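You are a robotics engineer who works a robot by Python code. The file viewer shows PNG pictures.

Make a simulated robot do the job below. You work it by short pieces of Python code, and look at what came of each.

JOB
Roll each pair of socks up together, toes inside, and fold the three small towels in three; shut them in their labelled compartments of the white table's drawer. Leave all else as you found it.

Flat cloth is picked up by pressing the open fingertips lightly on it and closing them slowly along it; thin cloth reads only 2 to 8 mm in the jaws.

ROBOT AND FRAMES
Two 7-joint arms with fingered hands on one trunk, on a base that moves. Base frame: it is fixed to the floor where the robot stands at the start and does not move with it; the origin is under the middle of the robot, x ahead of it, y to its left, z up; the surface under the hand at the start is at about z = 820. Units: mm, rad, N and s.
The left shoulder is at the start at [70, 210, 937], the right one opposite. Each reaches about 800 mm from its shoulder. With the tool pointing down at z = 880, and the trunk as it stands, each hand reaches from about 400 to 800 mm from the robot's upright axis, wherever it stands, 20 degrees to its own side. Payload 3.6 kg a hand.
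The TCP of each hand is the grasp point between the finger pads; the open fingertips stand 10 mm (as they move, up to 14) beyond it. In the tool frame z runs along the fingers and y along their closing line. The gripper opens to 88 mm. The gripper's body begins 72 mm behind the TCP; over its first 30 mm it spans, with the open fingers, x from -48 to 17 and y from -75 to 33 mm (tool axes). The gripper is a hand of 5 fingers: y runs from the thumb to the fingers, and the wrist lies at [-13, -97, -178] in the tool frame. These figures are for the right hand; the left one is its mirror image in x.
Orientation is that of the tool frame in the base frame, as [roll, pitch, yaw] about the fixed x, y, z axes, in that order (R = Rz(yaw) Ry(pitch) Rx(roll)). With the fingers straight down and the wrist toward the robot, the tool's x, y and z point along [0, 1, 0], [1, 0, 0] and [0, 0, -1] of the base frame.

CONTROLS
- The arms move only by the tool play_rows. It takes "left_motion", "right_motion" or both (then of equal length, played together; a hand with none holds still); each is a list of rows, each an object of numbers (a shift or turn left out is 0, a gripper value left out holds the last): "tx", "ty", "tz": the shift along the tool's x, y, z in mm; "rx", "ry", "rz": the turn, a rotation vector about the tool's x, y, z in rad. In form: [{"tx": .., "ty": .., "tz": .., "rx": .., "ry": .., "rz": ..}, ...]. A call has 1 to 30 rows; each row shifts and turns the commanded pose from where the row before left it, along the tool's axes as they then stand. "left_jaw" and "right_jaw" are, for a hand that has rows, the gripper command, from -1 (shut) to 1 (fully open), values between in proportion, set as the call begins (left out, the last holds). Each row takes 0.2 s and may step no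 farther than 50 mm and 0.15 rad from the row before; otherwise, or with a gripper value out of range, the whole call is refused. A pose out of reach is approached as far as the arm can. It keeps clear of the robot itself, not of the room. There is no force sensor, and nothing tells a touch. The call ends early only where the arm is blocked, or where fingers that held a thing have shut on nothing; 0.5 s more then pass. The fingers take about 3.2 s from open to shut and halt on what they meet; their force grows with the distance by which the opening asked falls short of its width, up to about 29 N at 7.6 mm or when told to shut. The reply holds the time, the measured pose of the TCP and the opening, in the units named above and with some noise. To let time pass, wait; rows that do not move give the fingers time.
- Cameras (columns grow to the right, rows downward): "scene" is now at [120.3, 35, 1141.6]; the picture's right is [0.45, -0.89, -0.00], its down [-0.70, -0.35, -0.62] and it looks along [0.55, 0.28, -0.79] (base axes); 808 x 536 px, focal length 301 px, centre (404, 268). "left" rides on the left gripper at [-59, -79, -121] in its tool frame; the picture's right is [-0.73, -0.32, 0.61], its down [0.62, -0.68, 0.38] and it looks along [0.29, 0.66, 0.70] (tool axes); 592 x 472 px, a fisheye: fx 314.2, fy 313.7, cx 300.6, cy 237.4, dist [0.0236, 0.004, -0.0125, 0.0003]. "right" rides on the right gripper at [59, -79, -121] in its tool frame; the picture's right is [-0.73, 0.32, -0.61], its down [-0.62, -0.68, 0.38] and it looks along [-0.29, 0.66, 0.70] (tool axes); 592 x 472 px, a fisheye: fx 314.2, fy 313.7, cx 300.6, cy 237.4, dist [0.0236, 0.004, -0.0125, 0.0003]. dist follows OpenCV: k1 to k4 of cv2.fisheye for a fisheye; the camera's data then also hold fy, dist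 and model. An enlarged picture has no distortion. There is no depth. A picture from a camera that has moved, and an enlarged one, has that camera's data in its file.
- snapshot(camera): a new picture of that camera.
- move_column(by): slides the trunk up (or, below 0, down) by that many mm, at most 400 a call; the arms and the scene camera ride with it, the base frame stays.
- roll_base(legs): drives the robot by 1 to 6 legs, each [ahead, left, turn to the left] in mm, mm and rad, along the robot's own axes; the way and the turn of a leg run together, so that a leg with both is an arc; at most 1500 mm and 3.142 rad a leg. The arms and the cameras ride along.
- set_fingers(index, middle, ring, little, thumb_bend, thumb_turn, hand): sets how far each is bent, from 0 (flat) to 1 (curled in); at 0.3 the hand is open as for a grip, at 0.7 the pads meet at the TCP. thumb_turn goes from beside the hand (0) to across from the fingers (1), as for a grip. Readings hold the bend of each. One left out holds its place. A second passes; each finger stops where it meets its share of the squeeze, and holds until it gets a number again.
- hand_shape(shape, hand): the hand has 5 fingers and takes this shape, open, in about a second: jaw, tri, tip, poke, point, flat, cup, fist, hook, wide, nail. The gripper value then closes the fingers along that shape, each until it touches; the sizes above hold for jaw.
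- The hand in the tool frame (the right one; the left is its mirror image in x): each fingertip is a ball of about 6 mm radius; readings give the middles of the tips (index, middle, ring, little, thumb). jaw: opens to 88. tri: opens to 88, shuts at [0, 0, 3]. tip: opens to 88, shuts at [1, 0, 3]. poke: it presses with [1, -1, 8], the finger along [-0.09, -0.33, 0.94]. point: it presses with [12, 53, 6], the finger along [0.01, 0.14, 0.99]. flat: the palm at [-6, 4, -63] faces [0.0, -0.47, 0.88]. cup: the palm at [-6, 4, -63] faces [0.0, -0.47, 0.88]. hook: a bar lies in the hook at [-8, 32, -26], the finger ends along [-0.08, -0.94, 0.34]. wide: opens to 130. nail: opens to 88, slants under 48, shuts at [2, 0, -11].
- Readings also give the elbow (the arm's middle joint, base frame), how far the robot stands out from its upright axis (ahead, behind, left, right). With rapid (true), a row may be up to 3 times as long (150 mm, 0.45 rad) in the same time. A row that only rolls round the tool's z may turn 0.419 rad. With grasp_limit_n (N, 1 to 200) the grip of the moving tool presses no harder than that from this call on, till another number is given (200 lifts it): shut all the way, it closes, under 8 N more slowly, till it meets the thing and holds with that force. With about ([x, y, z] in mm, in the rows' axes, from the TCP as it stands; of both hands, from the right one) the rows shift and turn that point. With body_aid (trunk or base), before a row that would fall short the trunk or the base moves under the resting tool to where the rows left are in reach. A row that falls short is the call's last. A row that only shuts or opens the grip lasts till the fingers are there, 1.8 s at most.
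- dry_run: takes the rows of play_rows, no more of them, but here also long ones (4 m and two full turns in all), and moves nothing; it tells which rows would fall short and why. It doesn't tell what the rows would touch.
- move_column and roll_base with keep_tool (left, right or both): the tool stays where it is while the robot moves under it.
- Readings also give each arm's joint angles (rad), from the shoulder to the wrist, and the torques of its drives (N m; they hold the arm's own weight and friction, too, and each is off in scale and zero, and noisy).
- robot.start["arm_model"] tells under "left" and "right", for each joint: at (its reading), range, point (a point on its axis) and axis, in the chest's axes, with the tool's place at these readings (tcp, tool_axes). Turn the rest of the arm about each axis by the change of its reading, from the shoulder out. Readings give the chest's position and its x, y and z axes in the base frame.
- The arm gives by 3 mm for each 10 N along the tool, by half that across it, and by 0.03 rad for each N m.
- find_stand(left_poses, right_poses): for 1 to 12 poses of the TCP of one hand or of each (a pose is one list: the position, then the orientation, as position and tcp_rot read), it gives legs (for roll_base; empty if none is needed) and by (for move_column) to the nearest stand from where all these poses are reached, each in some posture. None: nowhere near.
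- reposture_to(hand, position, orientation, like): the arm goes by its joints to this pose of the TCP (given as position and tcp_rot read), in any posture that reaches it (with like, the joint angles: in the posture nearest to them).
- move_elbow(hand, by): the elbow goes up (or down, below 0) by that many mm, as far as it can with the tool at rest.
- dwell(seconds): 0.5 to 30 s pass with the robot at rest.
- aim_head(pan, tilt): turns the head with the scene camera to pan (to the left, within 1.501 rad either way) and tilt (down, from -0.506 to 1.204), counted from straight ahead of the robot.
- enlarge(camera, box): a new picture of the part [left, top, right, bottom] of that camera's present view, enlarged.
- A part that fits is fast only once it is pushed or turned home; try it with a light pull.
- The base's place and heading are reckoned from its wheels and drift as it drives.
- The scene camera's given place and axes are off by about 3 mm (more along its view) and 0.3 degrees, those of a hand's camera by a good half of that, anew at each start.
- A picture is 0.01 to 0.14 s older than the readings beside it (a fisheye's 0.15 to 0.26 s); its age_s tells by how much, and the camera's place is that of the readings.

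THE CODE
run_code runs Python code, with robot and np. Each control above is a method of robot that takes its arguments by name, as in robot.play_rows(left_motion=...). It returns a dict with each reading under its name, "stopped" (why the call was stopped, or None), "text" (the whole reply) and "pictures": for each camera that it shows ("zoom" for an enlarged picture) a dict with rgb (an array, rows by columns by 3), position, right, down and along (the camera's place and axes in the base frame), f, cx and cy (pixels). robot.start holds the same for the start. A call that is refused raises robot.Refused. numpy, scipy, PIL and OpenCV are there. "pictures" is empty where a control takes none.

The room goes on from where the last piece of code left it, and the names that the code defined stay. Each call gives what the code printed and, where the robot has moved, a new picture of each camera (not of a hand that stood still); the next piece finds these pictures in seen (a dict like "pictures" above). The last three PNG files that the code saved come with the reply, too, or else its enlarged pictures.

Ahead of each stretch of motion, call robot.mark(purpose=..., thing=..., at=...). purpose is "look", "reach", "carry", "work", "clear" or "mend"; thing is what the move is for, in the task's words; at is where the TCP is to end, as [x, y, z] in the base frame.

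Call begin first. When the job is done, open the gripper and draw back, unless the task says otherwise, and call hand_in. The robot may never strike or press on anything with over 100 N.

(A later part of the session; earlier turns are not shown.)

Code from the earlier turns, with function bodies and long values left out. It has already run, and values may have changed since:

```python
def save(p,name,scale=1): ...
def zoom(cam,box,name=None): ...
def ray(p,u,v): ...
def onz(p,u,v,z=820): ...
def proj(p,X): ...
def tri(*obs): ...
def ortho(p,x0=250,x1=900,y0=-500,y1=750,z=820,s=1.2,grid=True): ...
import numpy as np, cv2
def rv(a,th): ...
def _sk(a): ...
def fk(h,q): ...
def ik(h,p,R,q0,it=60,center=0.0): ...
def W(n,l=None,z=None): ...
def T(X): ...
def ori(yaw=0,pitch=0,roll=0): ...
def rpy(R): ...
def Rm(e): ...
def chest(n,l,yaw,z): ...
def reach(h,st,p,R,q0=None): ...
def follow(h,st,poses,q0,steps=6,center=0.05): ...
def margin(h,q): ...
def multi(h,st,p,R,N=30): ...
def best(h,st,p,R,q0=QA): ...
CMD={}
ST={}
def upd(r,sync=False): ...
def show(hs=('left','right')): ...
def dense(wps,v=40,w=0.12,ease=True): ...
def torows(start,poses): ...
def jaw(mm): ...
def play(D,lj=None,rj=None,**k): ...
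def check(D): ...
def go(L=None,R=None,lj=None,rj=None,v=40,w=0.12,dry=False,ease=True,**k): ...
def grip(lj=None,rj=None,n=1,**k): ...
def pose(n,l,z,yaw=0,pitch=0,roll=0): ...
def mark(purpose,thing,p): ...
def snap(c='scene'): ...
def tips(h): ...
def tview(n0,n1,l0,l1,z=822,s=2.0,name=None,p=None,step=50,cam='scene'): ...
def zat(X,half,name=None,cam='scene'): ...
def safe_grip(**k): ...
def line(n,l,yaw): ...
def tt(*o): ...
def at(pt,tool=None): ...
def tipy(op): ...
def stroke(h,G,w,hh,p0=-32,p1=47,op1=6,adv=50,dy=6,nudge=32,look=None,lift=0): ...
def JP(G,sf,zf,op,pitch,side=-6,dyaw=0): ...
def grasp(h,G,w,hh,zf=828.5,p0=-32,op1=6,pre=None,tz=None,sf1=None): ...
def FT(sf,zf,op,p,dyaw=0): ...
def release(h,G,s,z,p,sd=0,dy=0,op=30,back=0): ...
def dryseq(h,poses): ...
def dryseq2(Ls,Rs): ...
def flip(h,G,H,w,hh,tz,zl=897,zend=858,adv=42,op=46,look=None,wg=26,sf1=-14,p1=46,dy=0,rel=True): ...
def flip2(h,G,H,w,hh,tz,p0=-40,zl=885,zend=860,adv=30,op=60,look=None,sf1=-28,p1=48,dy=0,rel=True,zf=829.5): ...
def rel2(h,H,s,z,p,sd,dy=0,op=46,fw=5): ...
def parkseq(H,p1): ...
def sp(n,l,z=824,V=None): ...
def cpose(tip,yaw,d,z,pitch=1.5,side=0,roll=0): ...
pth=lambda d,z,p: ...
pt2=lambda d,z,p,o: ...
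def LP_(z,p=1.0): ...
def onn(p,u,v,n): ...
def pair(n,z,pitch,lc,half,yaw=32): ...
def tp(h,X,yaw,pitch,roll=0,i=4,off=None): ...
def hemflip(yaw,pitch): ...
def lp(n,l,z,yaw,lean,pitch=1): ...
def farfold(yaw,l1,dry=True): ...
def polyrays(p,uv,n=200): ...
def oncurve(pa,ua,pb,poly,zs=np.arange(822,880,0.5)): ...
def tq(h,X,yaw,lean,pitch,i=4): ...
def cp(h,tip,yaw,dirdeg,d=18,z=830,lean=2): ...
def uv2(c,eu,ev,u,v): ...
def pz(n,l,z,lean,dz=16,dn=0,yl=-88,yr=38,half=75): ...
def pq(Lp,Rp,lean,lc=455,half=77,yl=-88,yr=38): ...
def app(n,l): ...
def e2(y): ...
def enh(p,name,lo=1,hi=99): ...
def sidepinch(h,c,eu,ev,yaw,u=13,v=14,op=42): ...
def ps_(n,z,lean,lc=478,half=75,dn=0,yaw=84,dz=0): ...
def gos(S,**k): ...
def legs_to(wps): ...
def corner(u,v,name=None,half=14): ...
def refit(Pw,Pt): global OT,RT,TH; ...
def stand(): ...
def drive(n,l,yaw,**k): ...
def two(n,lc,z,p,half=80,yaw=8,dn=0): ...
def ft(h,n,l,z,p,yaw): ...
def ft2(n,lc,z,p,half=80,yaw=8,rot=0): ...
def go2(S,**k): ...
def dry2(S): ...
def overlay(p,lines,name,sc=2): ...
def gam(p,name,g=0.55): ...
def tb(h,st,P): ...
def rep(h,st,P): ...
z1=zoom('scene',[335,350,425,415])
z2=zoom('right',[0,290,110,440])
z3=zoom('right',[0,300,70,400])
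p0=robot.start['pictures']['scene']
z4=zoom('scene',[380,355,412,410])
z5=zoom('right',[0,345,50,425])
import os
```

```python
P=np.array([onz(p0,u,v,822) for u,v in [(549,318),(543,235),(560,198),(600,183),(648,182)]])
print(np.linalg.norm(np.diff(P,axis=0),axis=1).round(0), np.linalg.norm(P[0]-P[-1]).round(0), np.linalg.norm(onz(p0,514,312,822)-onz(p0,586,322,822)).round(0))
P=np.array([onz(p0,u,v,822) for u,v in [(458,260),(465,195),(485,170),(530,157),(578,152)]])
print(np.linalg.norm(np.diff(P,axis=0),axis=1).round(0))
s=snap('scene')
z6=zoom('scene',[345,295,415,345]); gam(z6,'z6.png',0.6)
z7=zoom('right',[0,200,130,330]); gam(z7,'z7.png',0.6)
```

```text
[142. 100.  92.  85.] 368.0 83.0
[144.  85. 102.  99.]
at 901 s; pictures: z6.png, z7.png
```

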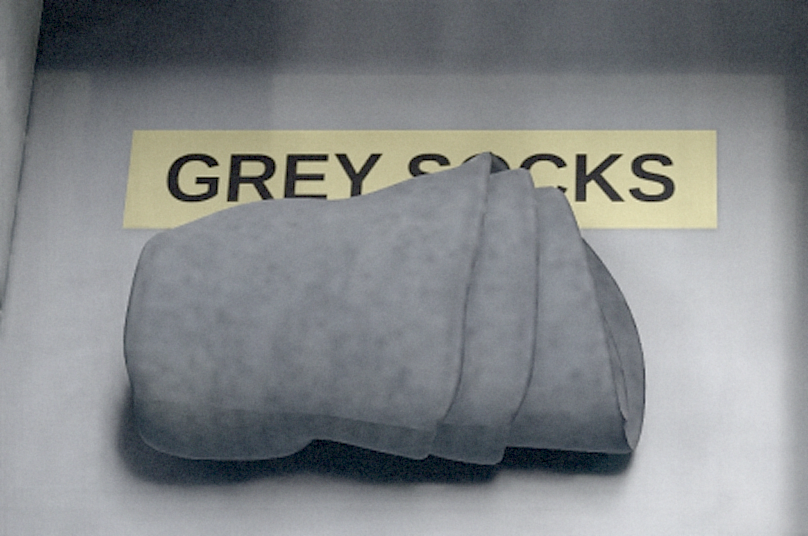

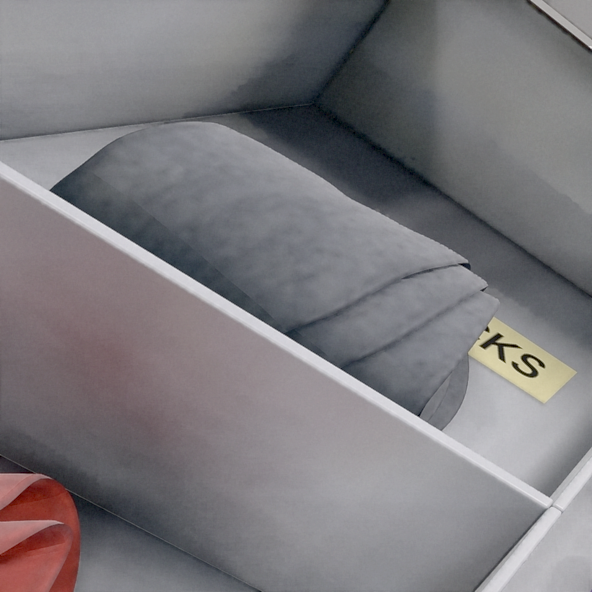

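```python
mark('reach','drawer handle',pose(-125,80,738,0,70))
drive(-388,158,0)
print(stand()); show()
zh=zat((-130,70,740),75,'zh.png')
```

```text
(-386.9, 156.4, -0.26, 1242.7)
left T [ 61.4 450.4 918.8] err [0. 0. 0.] rot 0.000 open 80.0 q [ 1.51  1.35 -2.14  2.24  0.18 -0.83  1.57] elb [-228.  661. 1222.]
right T [-15.2  71.2 869.8] err [0. 0. 0.] rot 0.000 open 87.4 q [-0.27  0.53 -0.86  2.16 -1.17 -0.93  1.4 ] elb [-373. -190.  972.]
at 903 s; pictures: scene, right, left, zh.png
```

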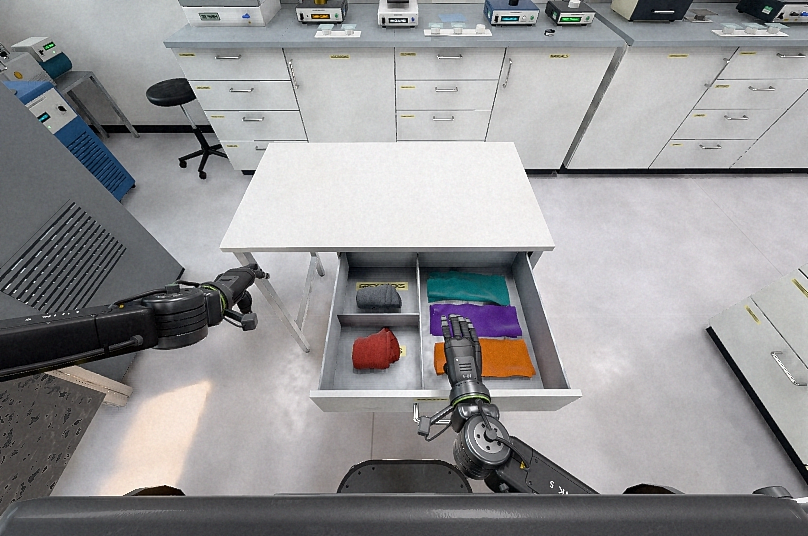

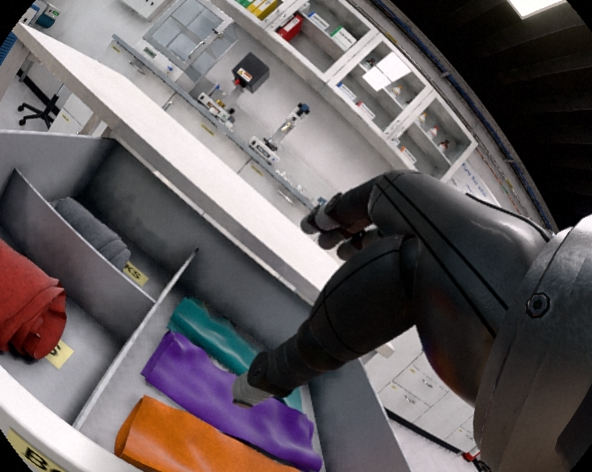

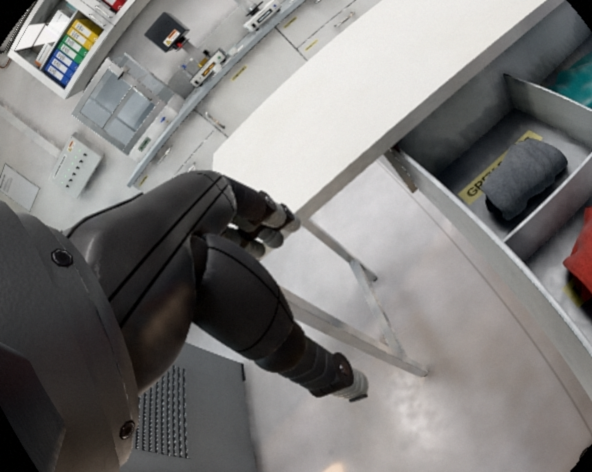

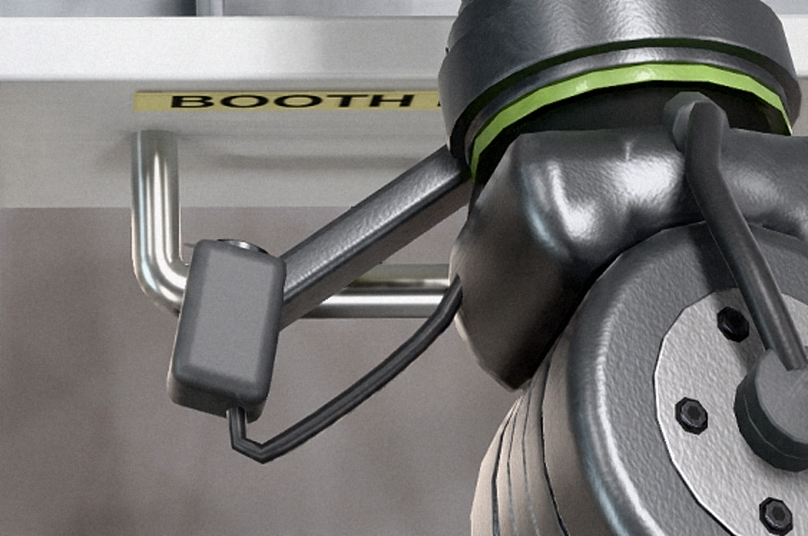

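```python
print(T(onz(zh,400,291,740)).round(1),T(onz(zh,156,200,740)).round(1))
c1=corner(220,247,'c1.png'); c2=corner(554,247,'c2.png')
z1=zoom('right',[0,220,130,380]); gam(z1,'z1.png',0.7)
```

```text
[-134.6   71.7  740. ] [-113.9  131.4  740. ]
at 905 s; pictures: c1.png, c2.png, z1.png
```

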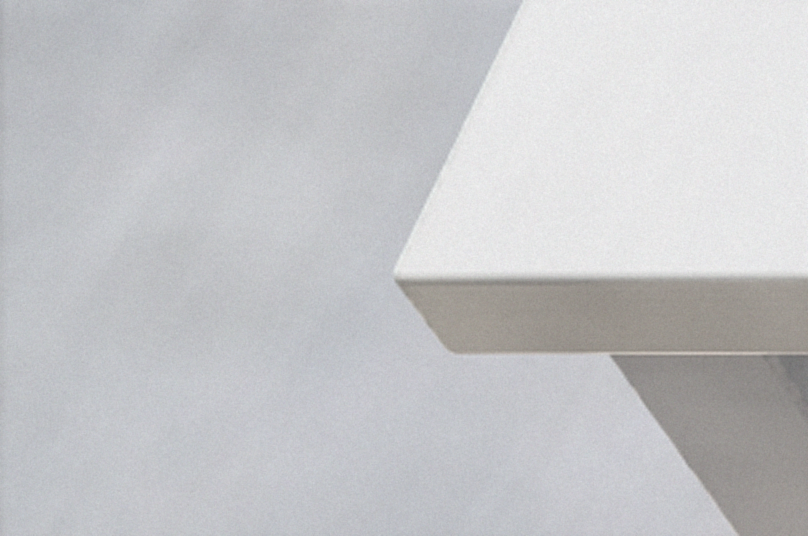

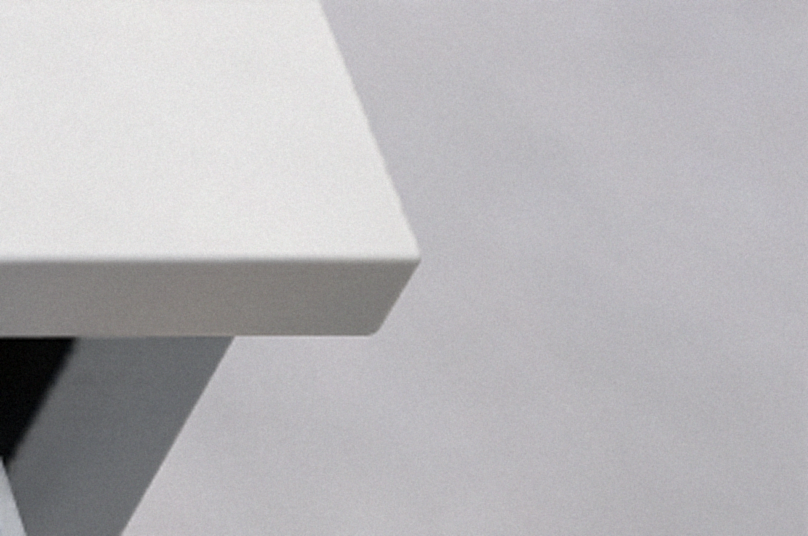

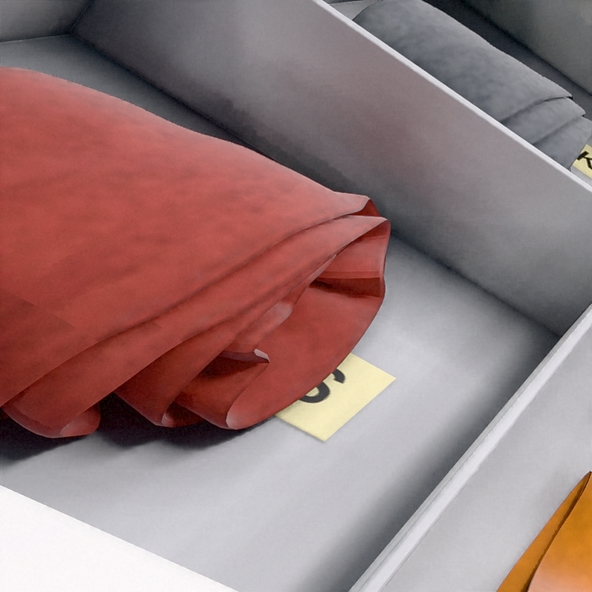

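```python
Pw=[onz(c1,392,278,820.5),onz(c2,422,260,820.5)]
print([T(p).round(1) for p in Pw]); refit(Pw,[(275,657),(275,-261)])
hb=T(onz(zh,400,291,740)); hl=T(onz(zh,156,200,740))[1]-60; print(hb.round(1),hl, stand())
nb=hb[0]; lt=hl+9
Rs=[pose(nb+15,lt,862,0,55),pose(nb-26,lt,800,0,63),pose(nb-24,lt,747,0,69),pose(nb+4,lt,738.5,0,70)]
Ls=[pose(50,480,922,0,10),pose(40,520,930,0,10)]
print(dryseq2(Ls,Rs))
```

```text
[array([283. , 664.8, 820.5]), array([ 287.4, -259. ,  820.5])]
TH 2.8423389377548616 OT [1111.1   88.     0. ] res [[-0.0, 2.9], [-0.0, -2.9]]
[-145.4   68.9  740. ] 68.46900190871523 (-397.3, 154.8, -0.54, 1242.7)
every row is in reach
at 907 s; pictures: scene
```

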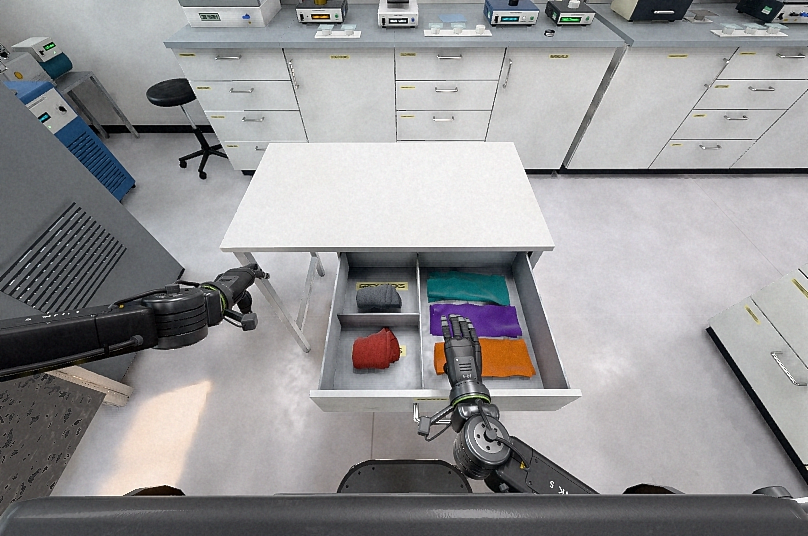

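```python
Rs=[pose(nb+15,lt,862,0,55),pose(nb-26,lt,800,0,63),pose(nb-24,lt,747,0,69)]
Ls=[pose(50,480,922,0,10),pose(42,510,928,0,10),pose(40,520,930,0,10)]
go(L=Ls,R=Rs,rj=44,v=[30,22,16],w=0.1,grasp_limit_n=20); show()
pr=snap('right'); overlay(pr,[((nb,hl-59,740),(nb,hl+59,740),'red')],'or.png',2)
```

```text
left T [ 38.9 518.6 931.1] err [-1.1 -1.4  1.1] rot 0.003 open 80.0 q [ 1.55  1.58 -2.12  2.18  0.31 -0.63  1.31] elb [-304.  672. 1228.]
right T [-169.7   76.3  747.2] err [-0.3 -1.2  0.2] rot 0.002 open 44.1 q [-0.53  0.09 -0.61  1.12 -2.67 -1.41  2.64] elb [-463.  -66.  967.]
at 913 s; pictures: scene, right, left, or.png
```

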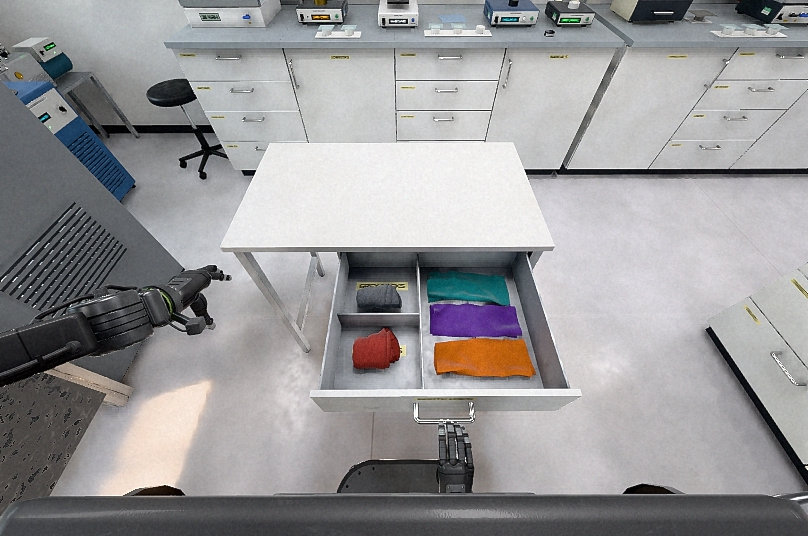

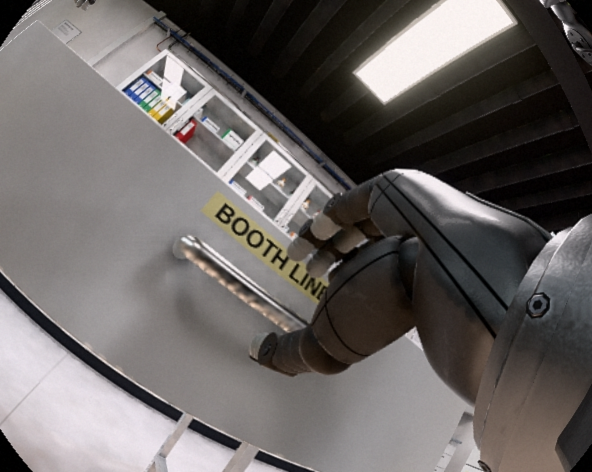

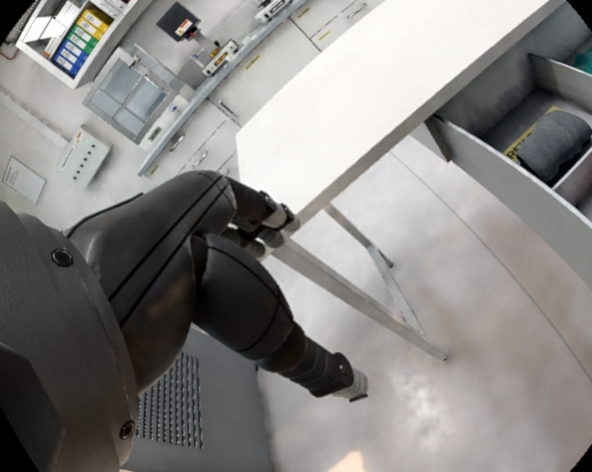

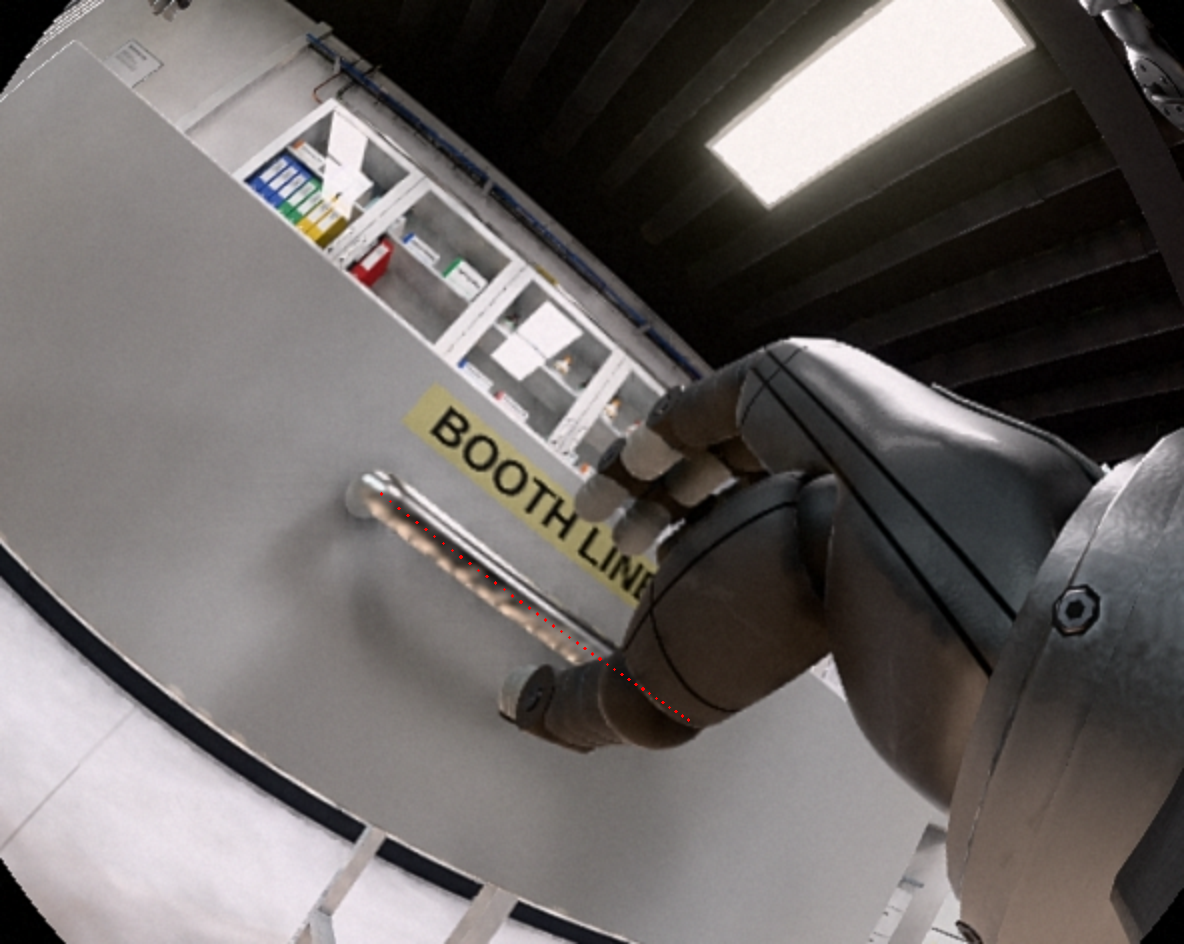

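```python
zd=zoom('scene',[300,240,590,420],'zd.png')
upd(robot.move_column(by=-140,keep_tool='right'),True); show()
print(robot.dry_run(right_motion=torows(CMD['right'],[pose(n,lt,739,0,70) for n in (nb+3,0,150,268)]))['text'].split('\n')[0])
go(R=[pose(nb+3,lt+1,739.5,0,70)],v=12)
safe_grip(rj=0,grasp_limit_n=20)
show(['right']); print(ST['right_fingertips'])
```

```text
left T [ 39.1 519.1 791.3] err [0. 0. 0.] rot 0.000 open 80.0 q [ 1.59  1.58 -2.15  2.18  0.32 -0.63  1.31] elb [-304.  672. 1088.]
right T [-169.4   76.2  747.6] err [0. 0. 0.] rot 0.000 open 44.1 q [-0.86  0.23 -0.6   1.87 -2.66 -1.06  2.4 ] elb [-541. -107.  887.]
every row is in reach
right T [-141.2   79.3  739.2] err [ 1.3  0.8 -0.3] rot 0.007 open 1.5 q [-0.73  0.25 -0.65  1.82 -2.57 -1.07  2.34] elb [-513. -114.  864.]
[[0.6, 4.9, 1.7], [-10.0, 3.6, 2.6], [-22.6, 8.7, 0.2], [-36.1, 6.0, -10.1], [0.0, -8.0, 1.7]]
at 921 s; pictures: scene, right, left, zd.png
```

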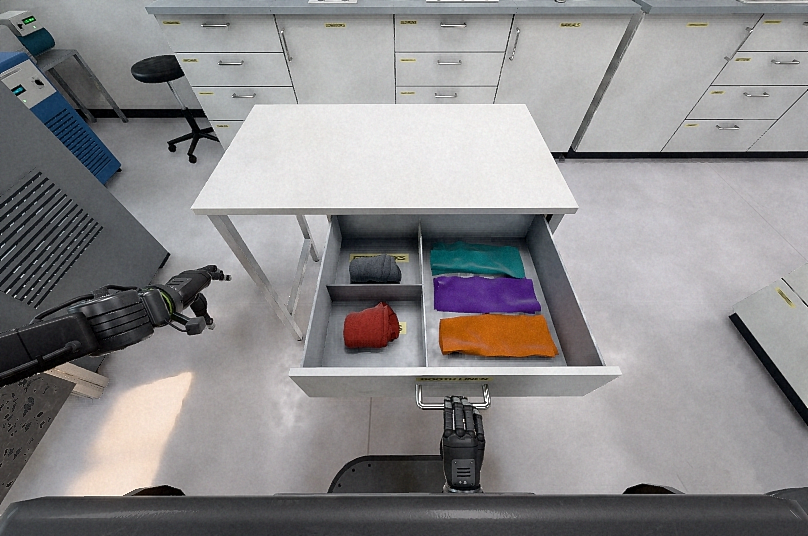

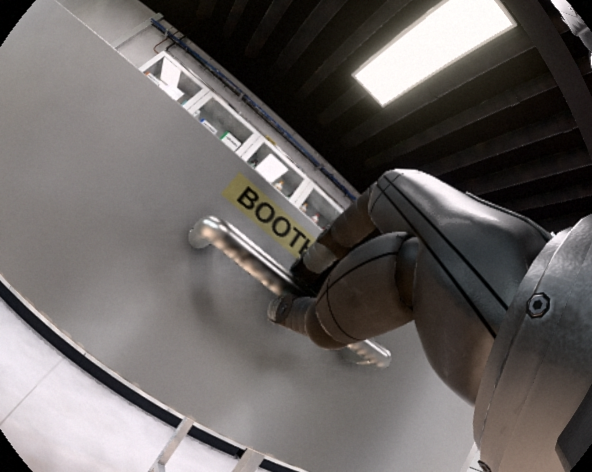

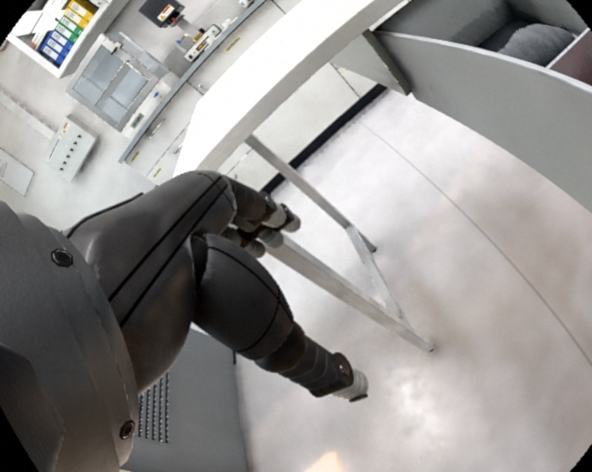

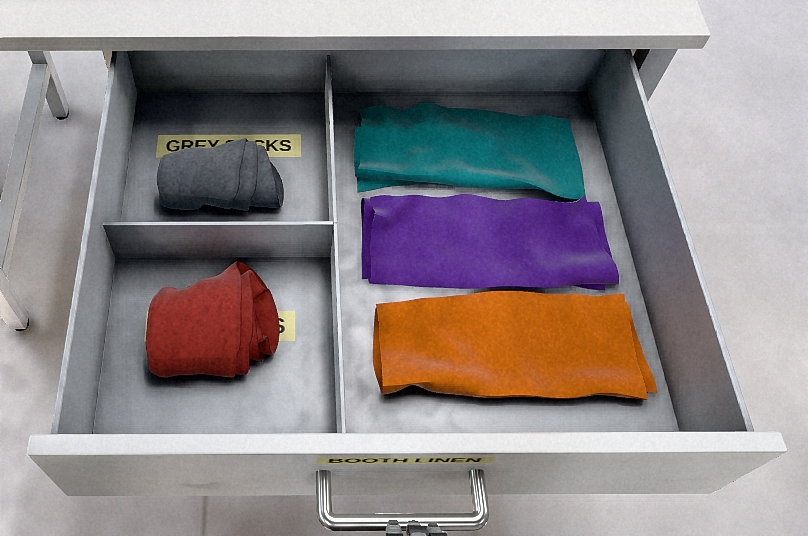

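```python
mark('work','drawer',pose(255,lt+1,739.5,0,70))
go(R=[pose(30,lt+1,739.5,0,70)],v=14)
show(['right']); print(ST['right_fingertips'])
zd=zoom('scene',[300,190,590,370],'zd.png')
```

```text
right T [ 30.1  78.8 739.1] err [ 0.1  0.3 -0.4] rot 0.007 open 2.3 q [-0.27  0.22 -0.64  1.69 -2.22 -0.85  2.2 ] elb [-388. -105.  804.]
[[2.0, 4.0, 1.8], [-8.9, 3.3, 2.1], [-24.3, 7.6, 0.2], [-36.8, 6.0, -10.8], [0.0, -8.0, 1.7]]
at 925 s; pictures: scene, right, zd.png
```

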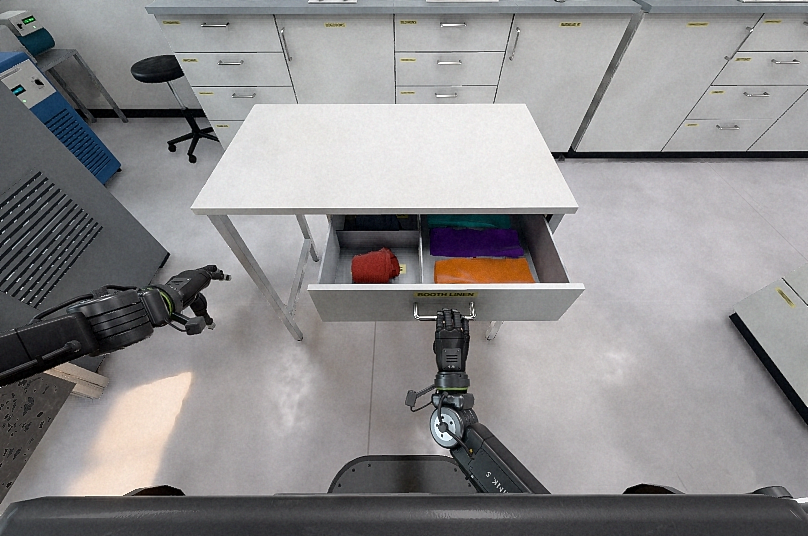

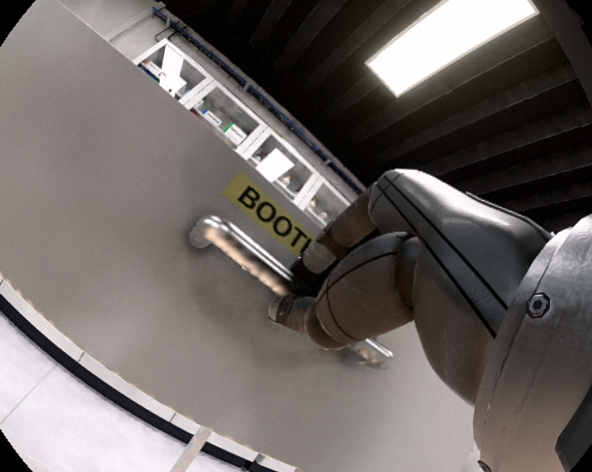

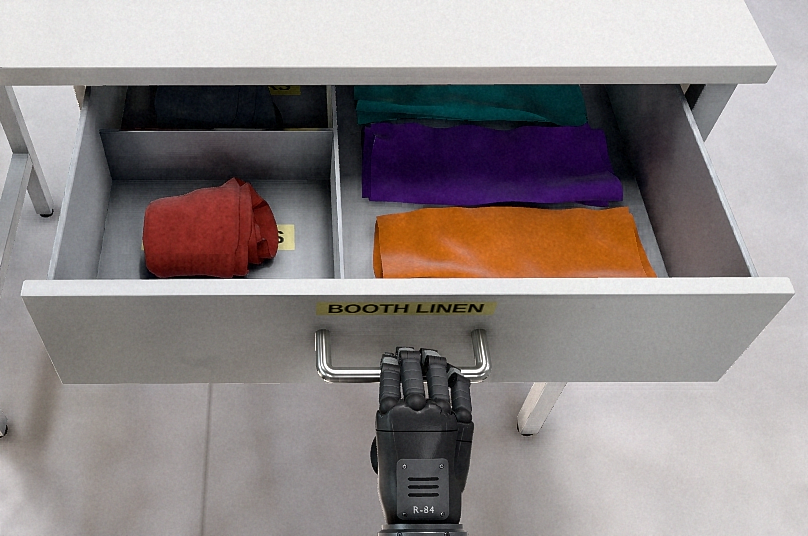

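```python
n=246
go(R=[pose(n,lt+1,739.5,0,70)],v=15)
while True:
    e=T(ST['right_position'])[0]-n
    print(n,round(e,1),ST['right_opening'],ST['right_joint torques'][0],ST['right_joint torques'][3])
    if e<-2.5 or n>=267: break
    n+=7; go(R=[pose(n,lt+1,739.5,0,70)],v=3.5,ease=False)
show(['right'])
zh=zat((270,70,750),85,'zh.png')
```

```text
246 -0.2 0.6 8.32 5.52
253 -0.1 0.6 8.07 5.4
260 -2.3 0.6 10.22 6.32
267 -1.6 0.6 12.78 7.73
right T [265.4  79.  736.6] err [-1.6  0.5 -2.9] rot 0.003 open 0.6 q [ 0.46  0.05 -0.7   0.85 -2.12 -0.83  2.49] elb [-171.  -52.  837.]
at 933 s; pictures: scene, right, zh.png
```

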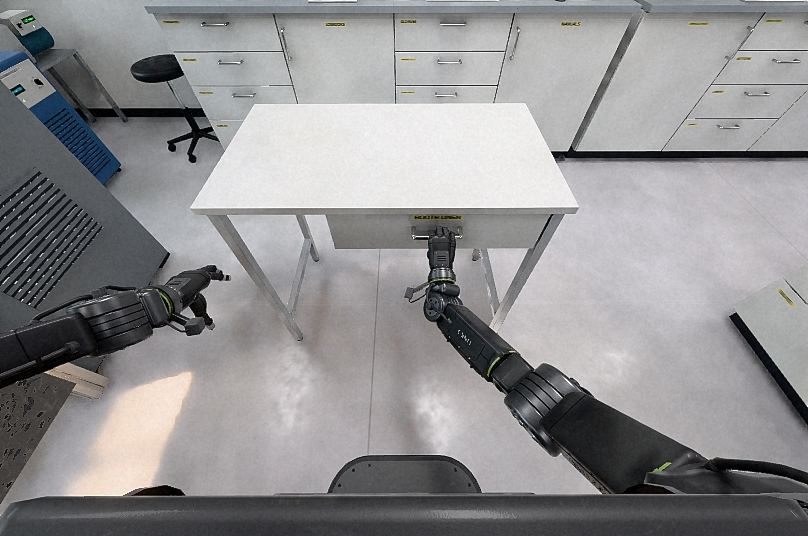

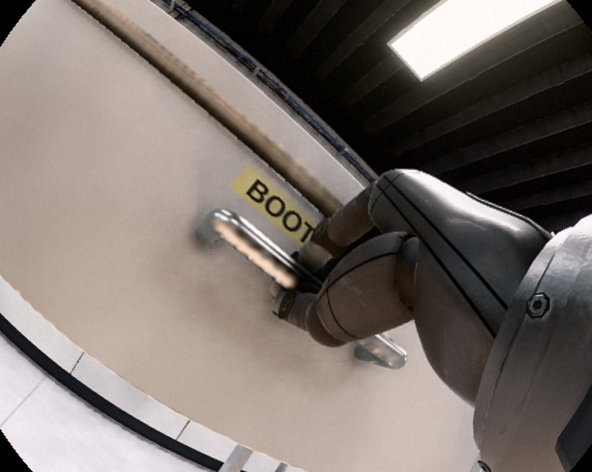

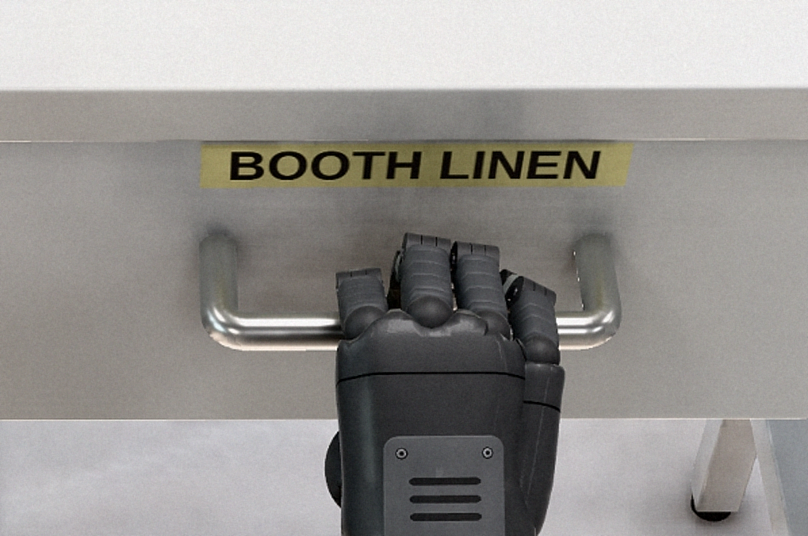

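```python
print(T(onz(zh,290,334,740)).round(1))
mark('clear','drawer handle',pose(90,20,800,0,60))
safe_grip(rj=48); print(ST['right_opening'],ST['right_fingertips'])
go(R=[pose(215,lt+1,745,0,70),pose(90,20,800,0,60)],rj=None,v=[12,32])
safe_grip(rj=88)
show()
zh=zat((270,70,750),85,'zh.png'); pr=snap('right')
```

```text
[252.6 106.2 740. ]
47.2 [[5.0, 29.1, 3.1], [-8.9, 30.2, 3.3], [-24.0, 30.5, 0.4], [-36.4, 31.6, -9.8], [-0.8, -30.7, 1.9]]
left T [ 39.5 518.9 790.3] err [ 0.4 -0.2 -1. ] rot 0.002 open 80.0 q [ 1.59  1.58 -2.15  2.18  0.31 -0.63  1.31] elb [-304.  672. 1087.]
right T [ 90.5  20.7 799.6] err [ 0.5  0.7 -0.4] rot 0.003 open 87.6 q [-0.25  0.25 -0.4   2.   -1.53 -0.46  1.61] elb [-376. -119.  806.]
at 939 s; pictures: scene, right, zh.png
```

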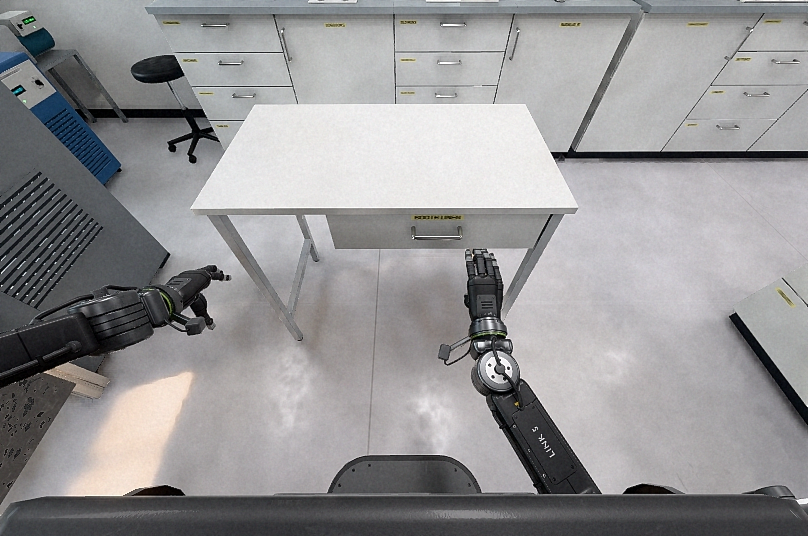

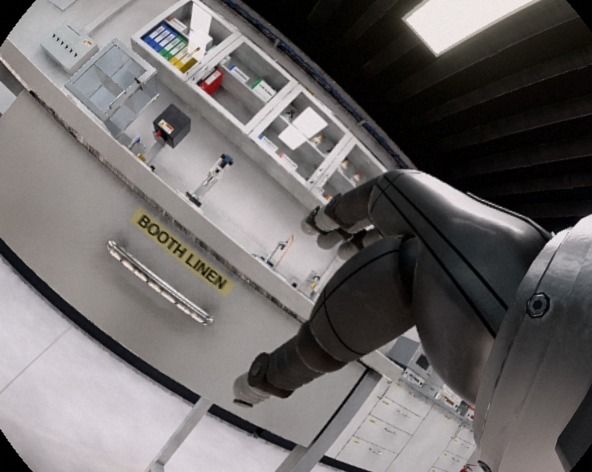

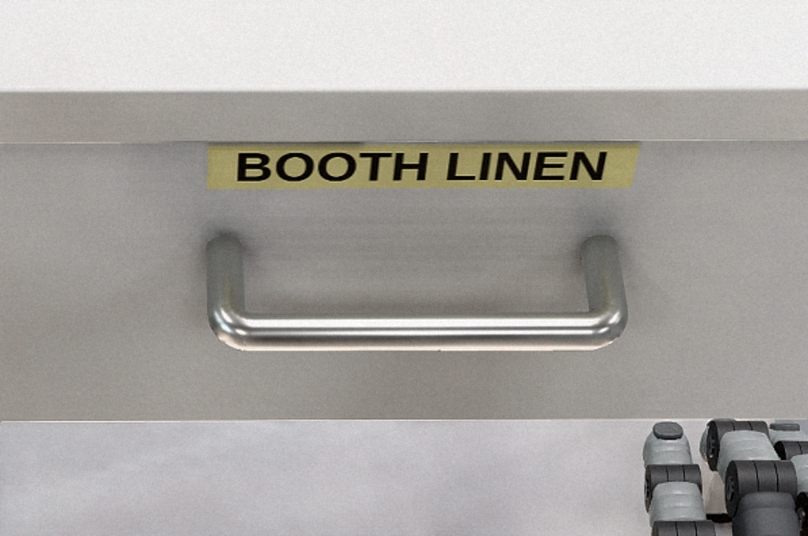

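```python
print('bar',T(onz(zh,410,332,740)).round(1),'table edge',T(onz(zh,410,91,820.5)).round(1))
print(stand(), ST['left_opening'], ST['right_opening'])
```

```text
bar [253.6  70.6 740. ] table edge [274.9  76.1 820.5]
(-397.3, 154.8, -0.54, 1103.0) 80.0 87.6
at 939 s; pictures: none, as the robot has not moved
```

Request:
hand_in()

```text
Handed in.
```

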